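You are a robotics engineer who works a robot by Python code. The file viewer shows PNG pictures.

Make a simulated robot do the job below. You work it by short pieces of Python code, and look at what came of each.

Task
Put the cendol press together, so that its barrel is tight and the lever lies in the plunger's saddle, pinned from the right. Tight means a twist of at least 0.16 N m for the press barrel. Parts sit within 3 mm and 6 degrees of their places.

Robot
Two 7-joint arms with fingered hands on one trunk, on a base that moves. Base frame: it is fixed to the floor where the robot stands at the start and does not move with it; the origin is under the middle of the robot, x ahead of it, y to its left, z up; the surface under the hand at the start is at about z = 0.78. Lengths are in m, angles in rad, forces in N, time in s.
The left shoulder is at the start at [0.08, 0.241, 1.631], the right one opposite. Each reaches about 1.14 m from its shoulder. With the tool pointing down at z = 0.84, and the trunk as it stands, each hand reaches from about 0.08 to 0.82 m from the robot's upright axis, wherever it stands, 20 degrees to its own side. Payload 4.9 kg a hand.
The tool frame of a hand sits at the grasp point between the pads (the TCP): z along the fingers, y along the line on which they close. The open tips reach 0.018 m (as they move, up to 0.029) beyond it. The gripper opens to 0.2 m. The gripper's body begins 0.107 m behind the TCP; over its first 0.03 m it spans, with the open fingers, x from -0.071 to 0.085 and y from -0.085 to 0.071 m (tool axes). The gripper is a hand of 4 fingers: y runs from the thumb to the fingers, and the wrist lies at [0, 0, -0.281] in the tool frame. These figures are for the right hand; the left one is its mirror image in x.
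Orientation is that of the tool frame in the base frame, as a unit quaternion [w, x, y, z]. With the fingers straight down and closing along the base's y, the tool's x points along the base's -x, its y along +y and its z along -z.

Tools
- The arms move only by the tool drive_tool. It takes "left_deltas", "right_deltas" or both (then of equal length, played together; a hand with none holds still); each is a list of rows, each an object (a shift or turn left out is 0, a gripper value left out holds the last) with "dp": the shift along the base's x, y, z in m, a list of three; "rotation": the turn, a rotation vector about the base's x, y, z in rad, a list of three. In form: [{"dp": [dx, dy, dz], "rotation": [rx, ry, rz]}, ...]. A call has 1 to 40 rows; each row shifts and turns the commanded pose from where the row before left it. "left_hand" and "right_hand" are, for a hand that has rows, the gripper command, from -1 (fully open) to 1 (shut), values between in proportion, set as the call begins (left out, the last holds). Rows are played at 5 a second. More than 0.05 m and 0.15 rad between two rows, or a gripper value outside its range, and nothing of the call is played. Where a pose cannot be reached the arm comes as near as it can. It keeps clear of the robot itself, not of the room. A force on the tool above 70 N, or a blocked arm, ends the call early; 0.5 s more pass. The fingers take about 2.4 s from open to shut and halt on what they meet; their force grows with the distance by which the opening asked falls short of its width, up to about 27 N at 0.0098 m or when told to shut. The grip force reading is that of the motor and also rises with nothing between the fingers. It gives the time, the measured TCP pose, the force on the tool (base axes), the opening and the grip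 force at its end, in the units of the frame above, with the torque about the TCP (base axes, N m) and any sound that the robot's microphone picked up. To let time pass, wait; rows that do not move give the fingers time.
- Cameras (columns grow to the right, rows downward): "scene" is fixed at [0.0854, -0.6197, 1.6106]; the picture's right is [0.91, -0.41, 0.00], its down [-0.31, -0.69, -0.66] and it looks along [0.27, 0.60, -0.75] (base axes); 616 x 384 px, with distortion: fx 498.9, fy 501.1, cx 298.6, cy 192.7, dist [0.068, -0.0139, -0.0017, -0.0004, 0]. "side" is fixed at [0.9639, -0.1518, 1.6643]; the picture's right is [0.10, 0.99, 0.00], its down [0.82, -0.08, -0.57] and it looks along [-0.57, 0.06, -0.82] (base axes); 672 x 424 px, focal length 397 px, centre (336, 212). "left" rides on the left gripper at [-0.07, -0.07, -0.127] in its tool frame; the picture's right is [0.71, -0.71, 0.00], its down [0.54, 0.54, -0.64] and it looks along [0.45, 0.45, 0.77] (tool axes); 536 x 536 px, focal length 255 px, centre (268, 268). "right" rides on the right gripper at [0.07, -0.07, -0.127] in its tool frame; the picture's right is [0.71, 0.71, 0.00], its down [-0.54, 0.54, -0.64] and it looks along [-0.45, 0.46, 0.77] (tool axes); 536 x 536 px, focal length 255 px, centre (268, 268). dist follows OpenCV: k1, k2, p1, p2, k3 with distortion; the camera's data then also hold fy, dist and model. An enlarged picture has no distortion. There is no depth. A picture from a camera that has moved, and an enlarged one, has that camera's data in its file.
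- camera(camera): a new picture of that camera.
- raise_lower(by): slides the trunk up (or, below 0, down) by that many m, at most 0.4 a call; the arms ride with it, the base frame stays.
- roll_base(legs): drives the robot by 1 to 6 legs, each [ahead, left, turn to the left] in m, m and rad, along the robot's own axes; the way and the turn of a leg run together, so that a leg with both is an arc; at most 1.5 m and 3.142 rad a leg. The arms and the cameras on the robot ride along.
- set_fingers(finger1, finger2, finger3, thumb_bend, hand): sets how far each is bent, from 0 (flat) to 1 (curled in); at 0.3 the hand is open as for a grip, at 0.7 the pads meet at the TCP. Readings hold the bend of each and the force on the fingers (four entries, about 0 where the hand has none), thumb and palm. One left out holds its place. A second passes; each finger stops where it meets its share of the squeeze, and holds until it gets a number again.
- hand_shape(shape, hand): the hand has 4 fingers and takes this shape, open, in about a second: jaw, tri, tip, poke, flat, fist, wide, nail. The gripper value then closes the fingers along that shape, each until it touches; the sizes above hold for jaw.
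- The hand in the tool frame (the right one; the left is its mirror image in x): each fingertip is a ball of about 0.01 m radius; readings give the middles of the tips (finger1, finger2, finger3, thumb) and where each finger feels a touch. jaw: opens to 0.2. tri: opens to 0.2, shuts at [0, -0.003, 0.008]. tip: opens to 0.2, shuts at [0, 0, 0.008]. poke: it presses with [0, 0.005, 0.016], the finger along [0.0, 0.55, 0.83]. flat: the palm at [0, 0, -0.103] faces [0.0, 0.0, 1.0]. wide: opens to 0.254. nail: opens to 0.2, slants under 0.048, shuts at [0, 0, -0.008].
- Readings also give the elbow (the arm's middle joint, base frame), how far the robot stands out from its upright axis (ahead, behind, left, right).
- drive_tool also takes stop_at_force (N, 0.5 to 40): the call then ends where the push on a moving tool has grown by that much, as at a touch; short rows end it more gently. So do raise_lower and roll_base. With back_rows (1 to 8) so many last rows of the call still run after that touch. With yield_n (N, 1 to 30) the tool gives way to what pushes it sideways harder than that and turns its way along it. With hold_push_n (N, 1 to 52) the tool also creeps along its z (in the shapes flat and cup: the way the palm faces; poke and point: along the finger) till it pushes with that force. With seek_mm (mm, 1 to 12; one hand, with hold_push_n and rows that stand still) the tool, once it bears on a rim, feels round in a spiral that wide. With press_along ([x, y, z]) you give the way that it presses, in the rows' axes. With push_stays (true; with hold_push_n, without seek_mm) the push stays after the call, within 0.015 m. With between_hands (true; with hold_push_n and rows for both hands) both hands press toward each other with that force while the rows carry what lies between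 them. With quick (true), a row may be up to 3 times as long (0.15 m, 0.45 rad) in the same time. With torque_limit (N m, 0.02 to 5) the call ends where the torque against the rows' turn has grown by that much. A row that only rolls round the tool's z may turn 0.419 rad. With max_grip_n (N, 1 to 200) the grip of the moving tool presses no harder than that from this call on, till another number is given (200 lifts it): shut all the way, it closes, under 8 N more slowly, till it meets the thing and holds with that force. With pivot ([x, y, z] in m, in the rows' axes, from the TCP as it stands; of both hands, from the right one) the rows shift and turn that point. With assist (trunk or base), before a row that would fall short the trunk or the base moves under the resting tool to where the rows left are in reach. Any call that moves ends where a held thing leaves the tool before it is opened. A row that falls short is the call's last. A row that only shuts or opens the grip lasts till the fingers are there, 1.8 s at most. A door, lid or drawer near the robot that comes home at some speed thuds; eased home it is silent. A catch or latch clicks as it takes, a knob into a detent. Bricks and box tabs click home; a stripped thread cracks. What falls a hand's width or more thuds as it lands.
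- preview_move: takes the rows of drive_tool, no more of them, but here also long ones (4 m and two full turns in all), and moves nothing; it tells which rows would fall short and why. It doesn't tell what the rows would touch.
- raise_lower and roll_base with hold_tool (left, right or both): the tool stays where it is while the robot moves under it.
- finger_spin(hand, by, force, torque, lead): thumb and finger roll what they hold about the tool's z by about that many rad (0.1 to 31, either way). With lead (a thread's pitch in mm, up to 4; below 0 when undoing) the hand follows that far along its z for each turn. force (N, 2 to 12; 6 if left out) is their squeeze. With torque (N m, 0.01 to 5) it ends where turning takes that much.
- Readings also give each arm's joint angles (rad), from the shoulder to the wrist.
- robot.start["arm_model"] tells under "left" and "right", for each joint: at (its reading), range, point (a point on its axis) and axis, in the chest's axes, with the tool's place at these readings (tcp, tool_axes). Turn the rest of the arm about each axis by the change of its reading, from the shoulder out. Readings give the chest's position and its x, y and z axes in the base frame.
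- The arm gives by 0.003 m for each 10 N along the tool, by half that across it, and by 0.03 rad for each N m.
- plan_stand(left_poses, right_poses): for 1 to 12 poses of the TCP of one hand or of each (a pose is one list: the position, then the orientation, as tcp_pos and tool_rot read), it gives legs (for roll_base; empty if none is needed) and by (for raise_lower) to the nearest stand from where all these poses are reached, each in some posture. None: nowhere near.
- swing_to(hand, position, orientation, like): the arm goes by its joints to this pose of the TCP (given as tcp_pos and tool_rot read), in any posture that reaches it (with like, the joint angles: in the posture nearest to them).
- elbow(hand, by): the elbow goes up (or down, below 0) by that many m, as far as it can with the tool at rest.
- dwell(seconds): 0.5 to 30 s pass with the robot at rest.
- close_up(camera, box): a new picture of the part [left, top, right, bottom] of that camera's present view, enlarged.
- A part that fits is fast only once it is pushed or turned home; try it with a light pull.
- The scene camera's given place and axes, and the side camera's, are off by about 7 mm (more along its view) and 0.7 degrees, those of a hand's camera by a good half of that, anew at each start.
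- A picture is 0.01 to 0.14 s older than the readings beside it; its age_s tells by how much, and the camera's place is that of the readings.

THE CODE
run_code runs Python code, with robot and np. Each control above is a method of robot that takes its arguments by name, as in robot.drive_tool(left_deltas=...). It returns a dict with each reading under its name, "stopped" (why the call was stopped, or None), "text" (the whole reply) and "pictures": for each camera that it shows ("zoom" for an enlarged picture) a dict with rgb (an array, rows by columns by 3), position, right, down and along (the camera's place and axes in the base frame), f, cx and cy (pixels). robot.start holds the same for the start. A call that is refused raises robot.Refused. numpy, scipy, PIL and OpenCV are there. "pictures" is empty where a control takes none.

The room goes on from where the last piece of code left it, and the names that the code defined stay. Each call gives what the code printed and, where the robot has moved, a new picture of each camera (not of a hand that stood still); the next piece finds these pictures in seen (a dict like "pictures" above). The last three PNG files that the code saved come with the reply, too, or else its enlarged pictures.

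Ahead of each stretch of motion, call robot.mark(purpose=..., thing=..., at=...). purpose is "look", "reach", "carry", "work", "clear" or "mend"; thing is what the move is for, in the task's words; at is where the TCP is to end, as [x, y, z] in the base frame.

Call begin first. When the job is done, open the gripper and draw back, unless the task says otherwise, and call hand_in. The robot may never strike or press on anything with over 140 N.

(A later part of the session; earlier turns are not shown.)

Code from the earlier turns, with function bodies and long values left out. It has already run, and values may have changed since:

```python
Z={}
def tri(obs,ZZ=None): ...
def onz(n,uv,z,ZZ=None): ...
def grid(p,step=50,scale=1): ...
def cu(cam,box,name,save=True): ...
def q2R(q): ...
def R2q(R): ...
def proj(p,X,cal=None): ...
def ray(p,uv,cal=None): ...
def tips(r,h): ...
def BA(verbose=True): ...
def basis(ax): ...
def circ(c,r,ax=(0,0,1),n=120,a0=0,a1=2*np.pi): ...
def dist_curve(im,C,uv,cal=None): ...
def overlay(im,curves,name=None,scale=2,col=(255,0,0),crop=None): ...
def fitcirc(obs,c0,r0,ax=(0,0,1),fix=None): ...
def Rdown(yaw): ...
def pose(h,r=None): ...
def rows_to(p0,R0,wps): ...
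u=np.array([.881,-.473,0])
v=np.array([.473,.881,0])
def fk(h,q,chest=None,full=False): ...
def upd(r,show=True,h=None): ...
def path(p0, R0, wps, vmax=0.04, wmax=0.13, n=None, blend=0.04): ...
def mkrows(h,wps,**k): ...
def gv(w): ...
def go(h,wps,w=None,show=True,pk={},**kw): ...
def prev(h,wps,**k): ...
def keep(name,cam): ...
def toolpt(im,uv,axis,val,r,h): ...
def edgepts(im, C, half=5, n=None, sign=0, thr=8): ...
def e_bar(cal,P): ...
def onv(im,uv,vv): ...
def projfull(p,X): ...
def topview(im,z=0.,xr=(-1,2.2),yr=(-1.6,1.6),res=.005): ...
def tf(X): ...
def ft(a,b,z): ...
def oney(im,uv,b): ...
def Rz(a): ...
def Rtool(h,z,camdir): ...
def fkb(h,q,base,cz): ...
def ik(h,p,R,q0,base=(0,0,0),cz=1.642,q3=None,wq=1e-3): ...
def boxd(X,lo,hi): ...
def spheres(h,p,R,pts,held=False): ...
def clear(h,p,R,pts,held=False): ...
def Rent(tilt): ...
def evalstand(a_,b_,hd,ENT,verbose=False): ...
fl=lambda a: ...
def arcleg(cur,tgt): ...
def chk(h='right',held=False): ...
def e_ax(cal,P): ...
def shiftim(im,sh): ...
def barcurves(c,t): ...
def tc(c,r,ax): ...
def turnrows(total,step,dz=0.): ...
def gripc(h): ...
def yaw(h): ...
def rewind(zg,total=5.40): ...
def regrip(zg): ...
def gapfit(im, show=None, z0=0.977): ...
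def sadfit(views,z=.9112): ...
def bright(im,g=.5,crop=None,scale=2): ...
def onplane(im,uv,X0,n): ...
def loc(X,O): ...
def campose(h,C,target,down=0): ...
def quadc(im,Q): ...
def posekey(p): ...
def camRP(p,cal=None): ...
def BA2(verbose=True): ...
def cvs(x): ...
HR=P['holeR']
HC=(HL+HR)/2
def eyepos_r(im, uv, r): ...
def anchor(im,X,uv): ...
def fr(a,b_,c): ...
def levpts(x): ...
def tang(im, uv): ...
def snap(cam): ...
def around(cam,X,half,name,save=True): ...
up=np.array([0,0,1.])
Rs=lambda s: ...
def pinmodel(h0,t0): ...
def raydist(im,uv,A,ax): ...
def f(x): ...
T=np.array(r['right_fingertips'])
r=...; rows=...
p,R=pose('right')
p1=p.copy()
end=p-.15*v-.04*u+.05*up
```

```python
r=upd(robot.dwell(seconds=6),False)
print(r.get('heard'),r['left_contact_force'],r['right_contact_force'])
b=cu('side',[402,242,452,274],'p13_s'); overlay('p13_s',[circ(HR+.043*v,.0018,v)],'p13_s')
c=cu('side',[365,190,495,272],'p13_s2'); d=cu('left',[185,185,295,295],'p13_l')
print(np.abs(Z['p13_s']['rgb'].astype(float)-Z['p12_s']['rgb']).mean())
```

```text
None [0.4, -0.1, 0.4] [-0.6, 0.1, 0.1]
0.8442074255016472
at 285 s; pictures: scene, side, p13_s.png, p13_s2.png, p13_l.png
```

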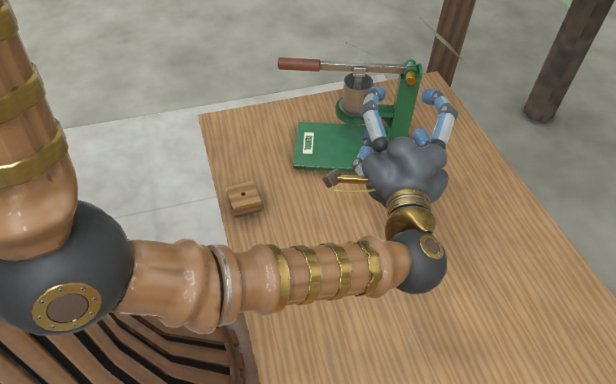

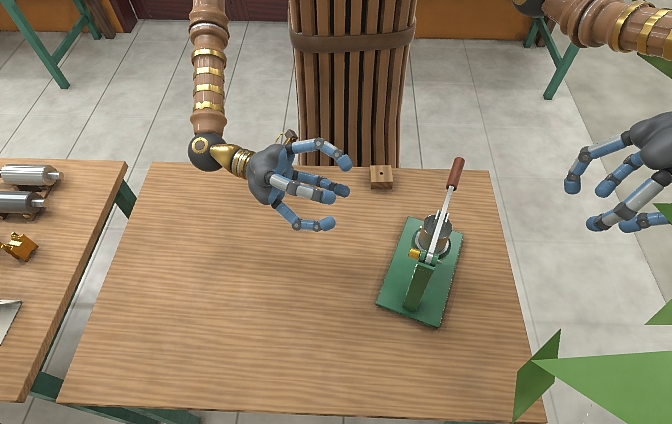

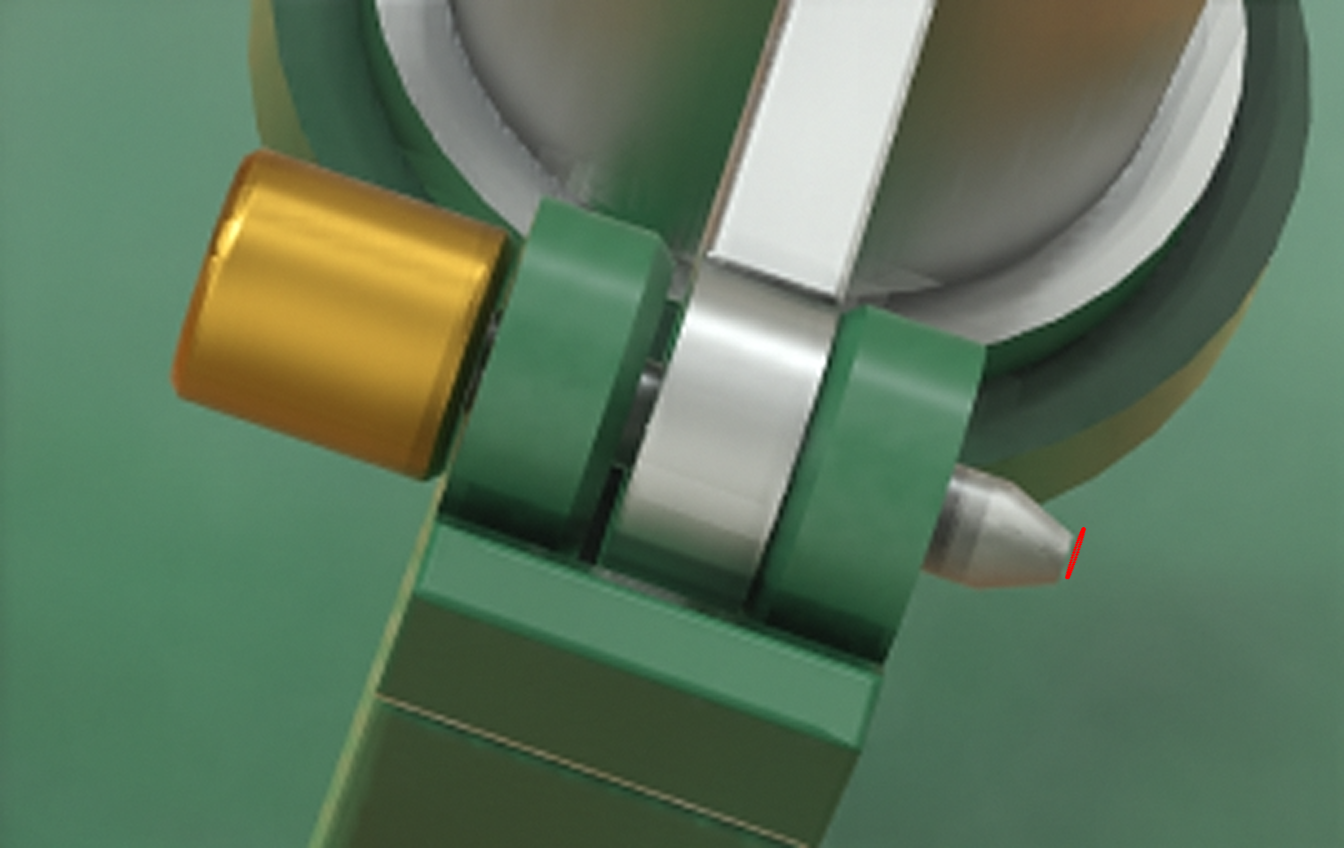

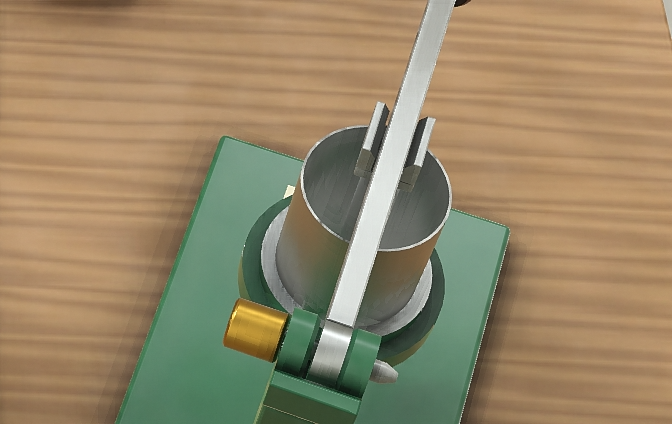

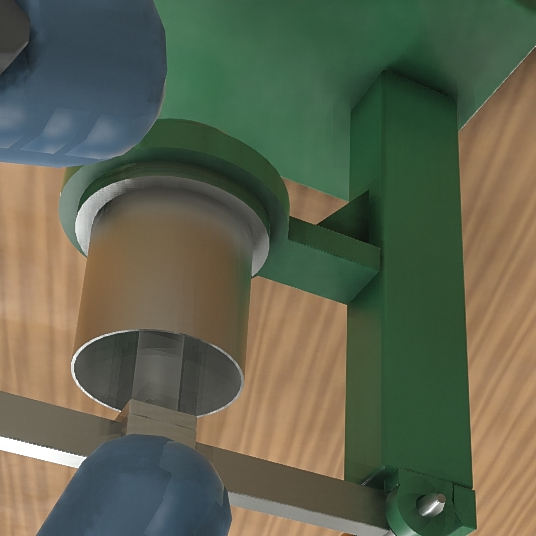

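```python
d=cu('right',[70,30,180,140],'p14_r')
e=cu('left',[193,203,253,263],'p14_l')
```

```text
at 285 s; pictures: p14_r.png, p14_l.png
```

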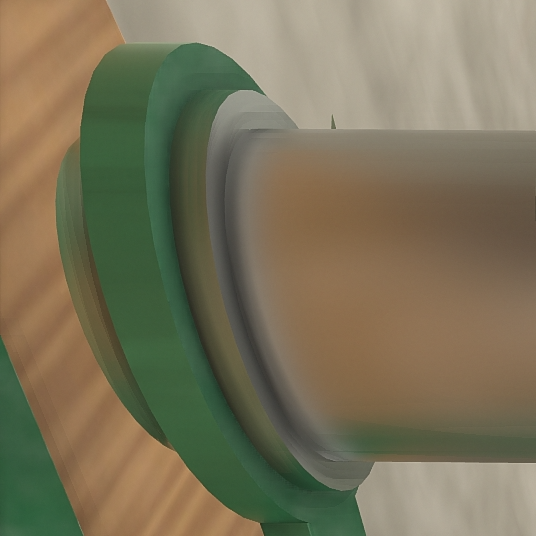

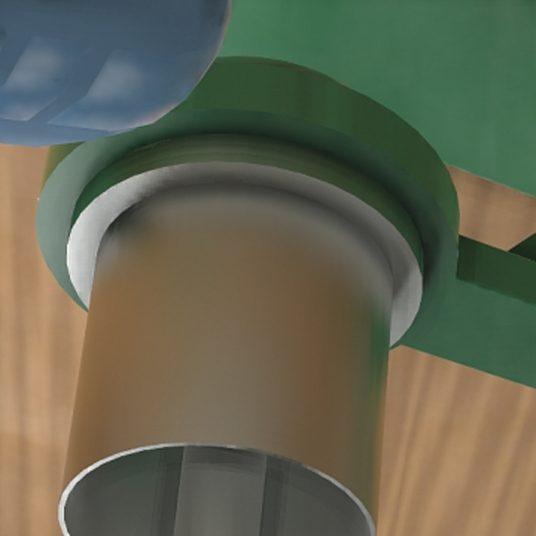

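Request:
hand_in()

```text
Handed in.
```

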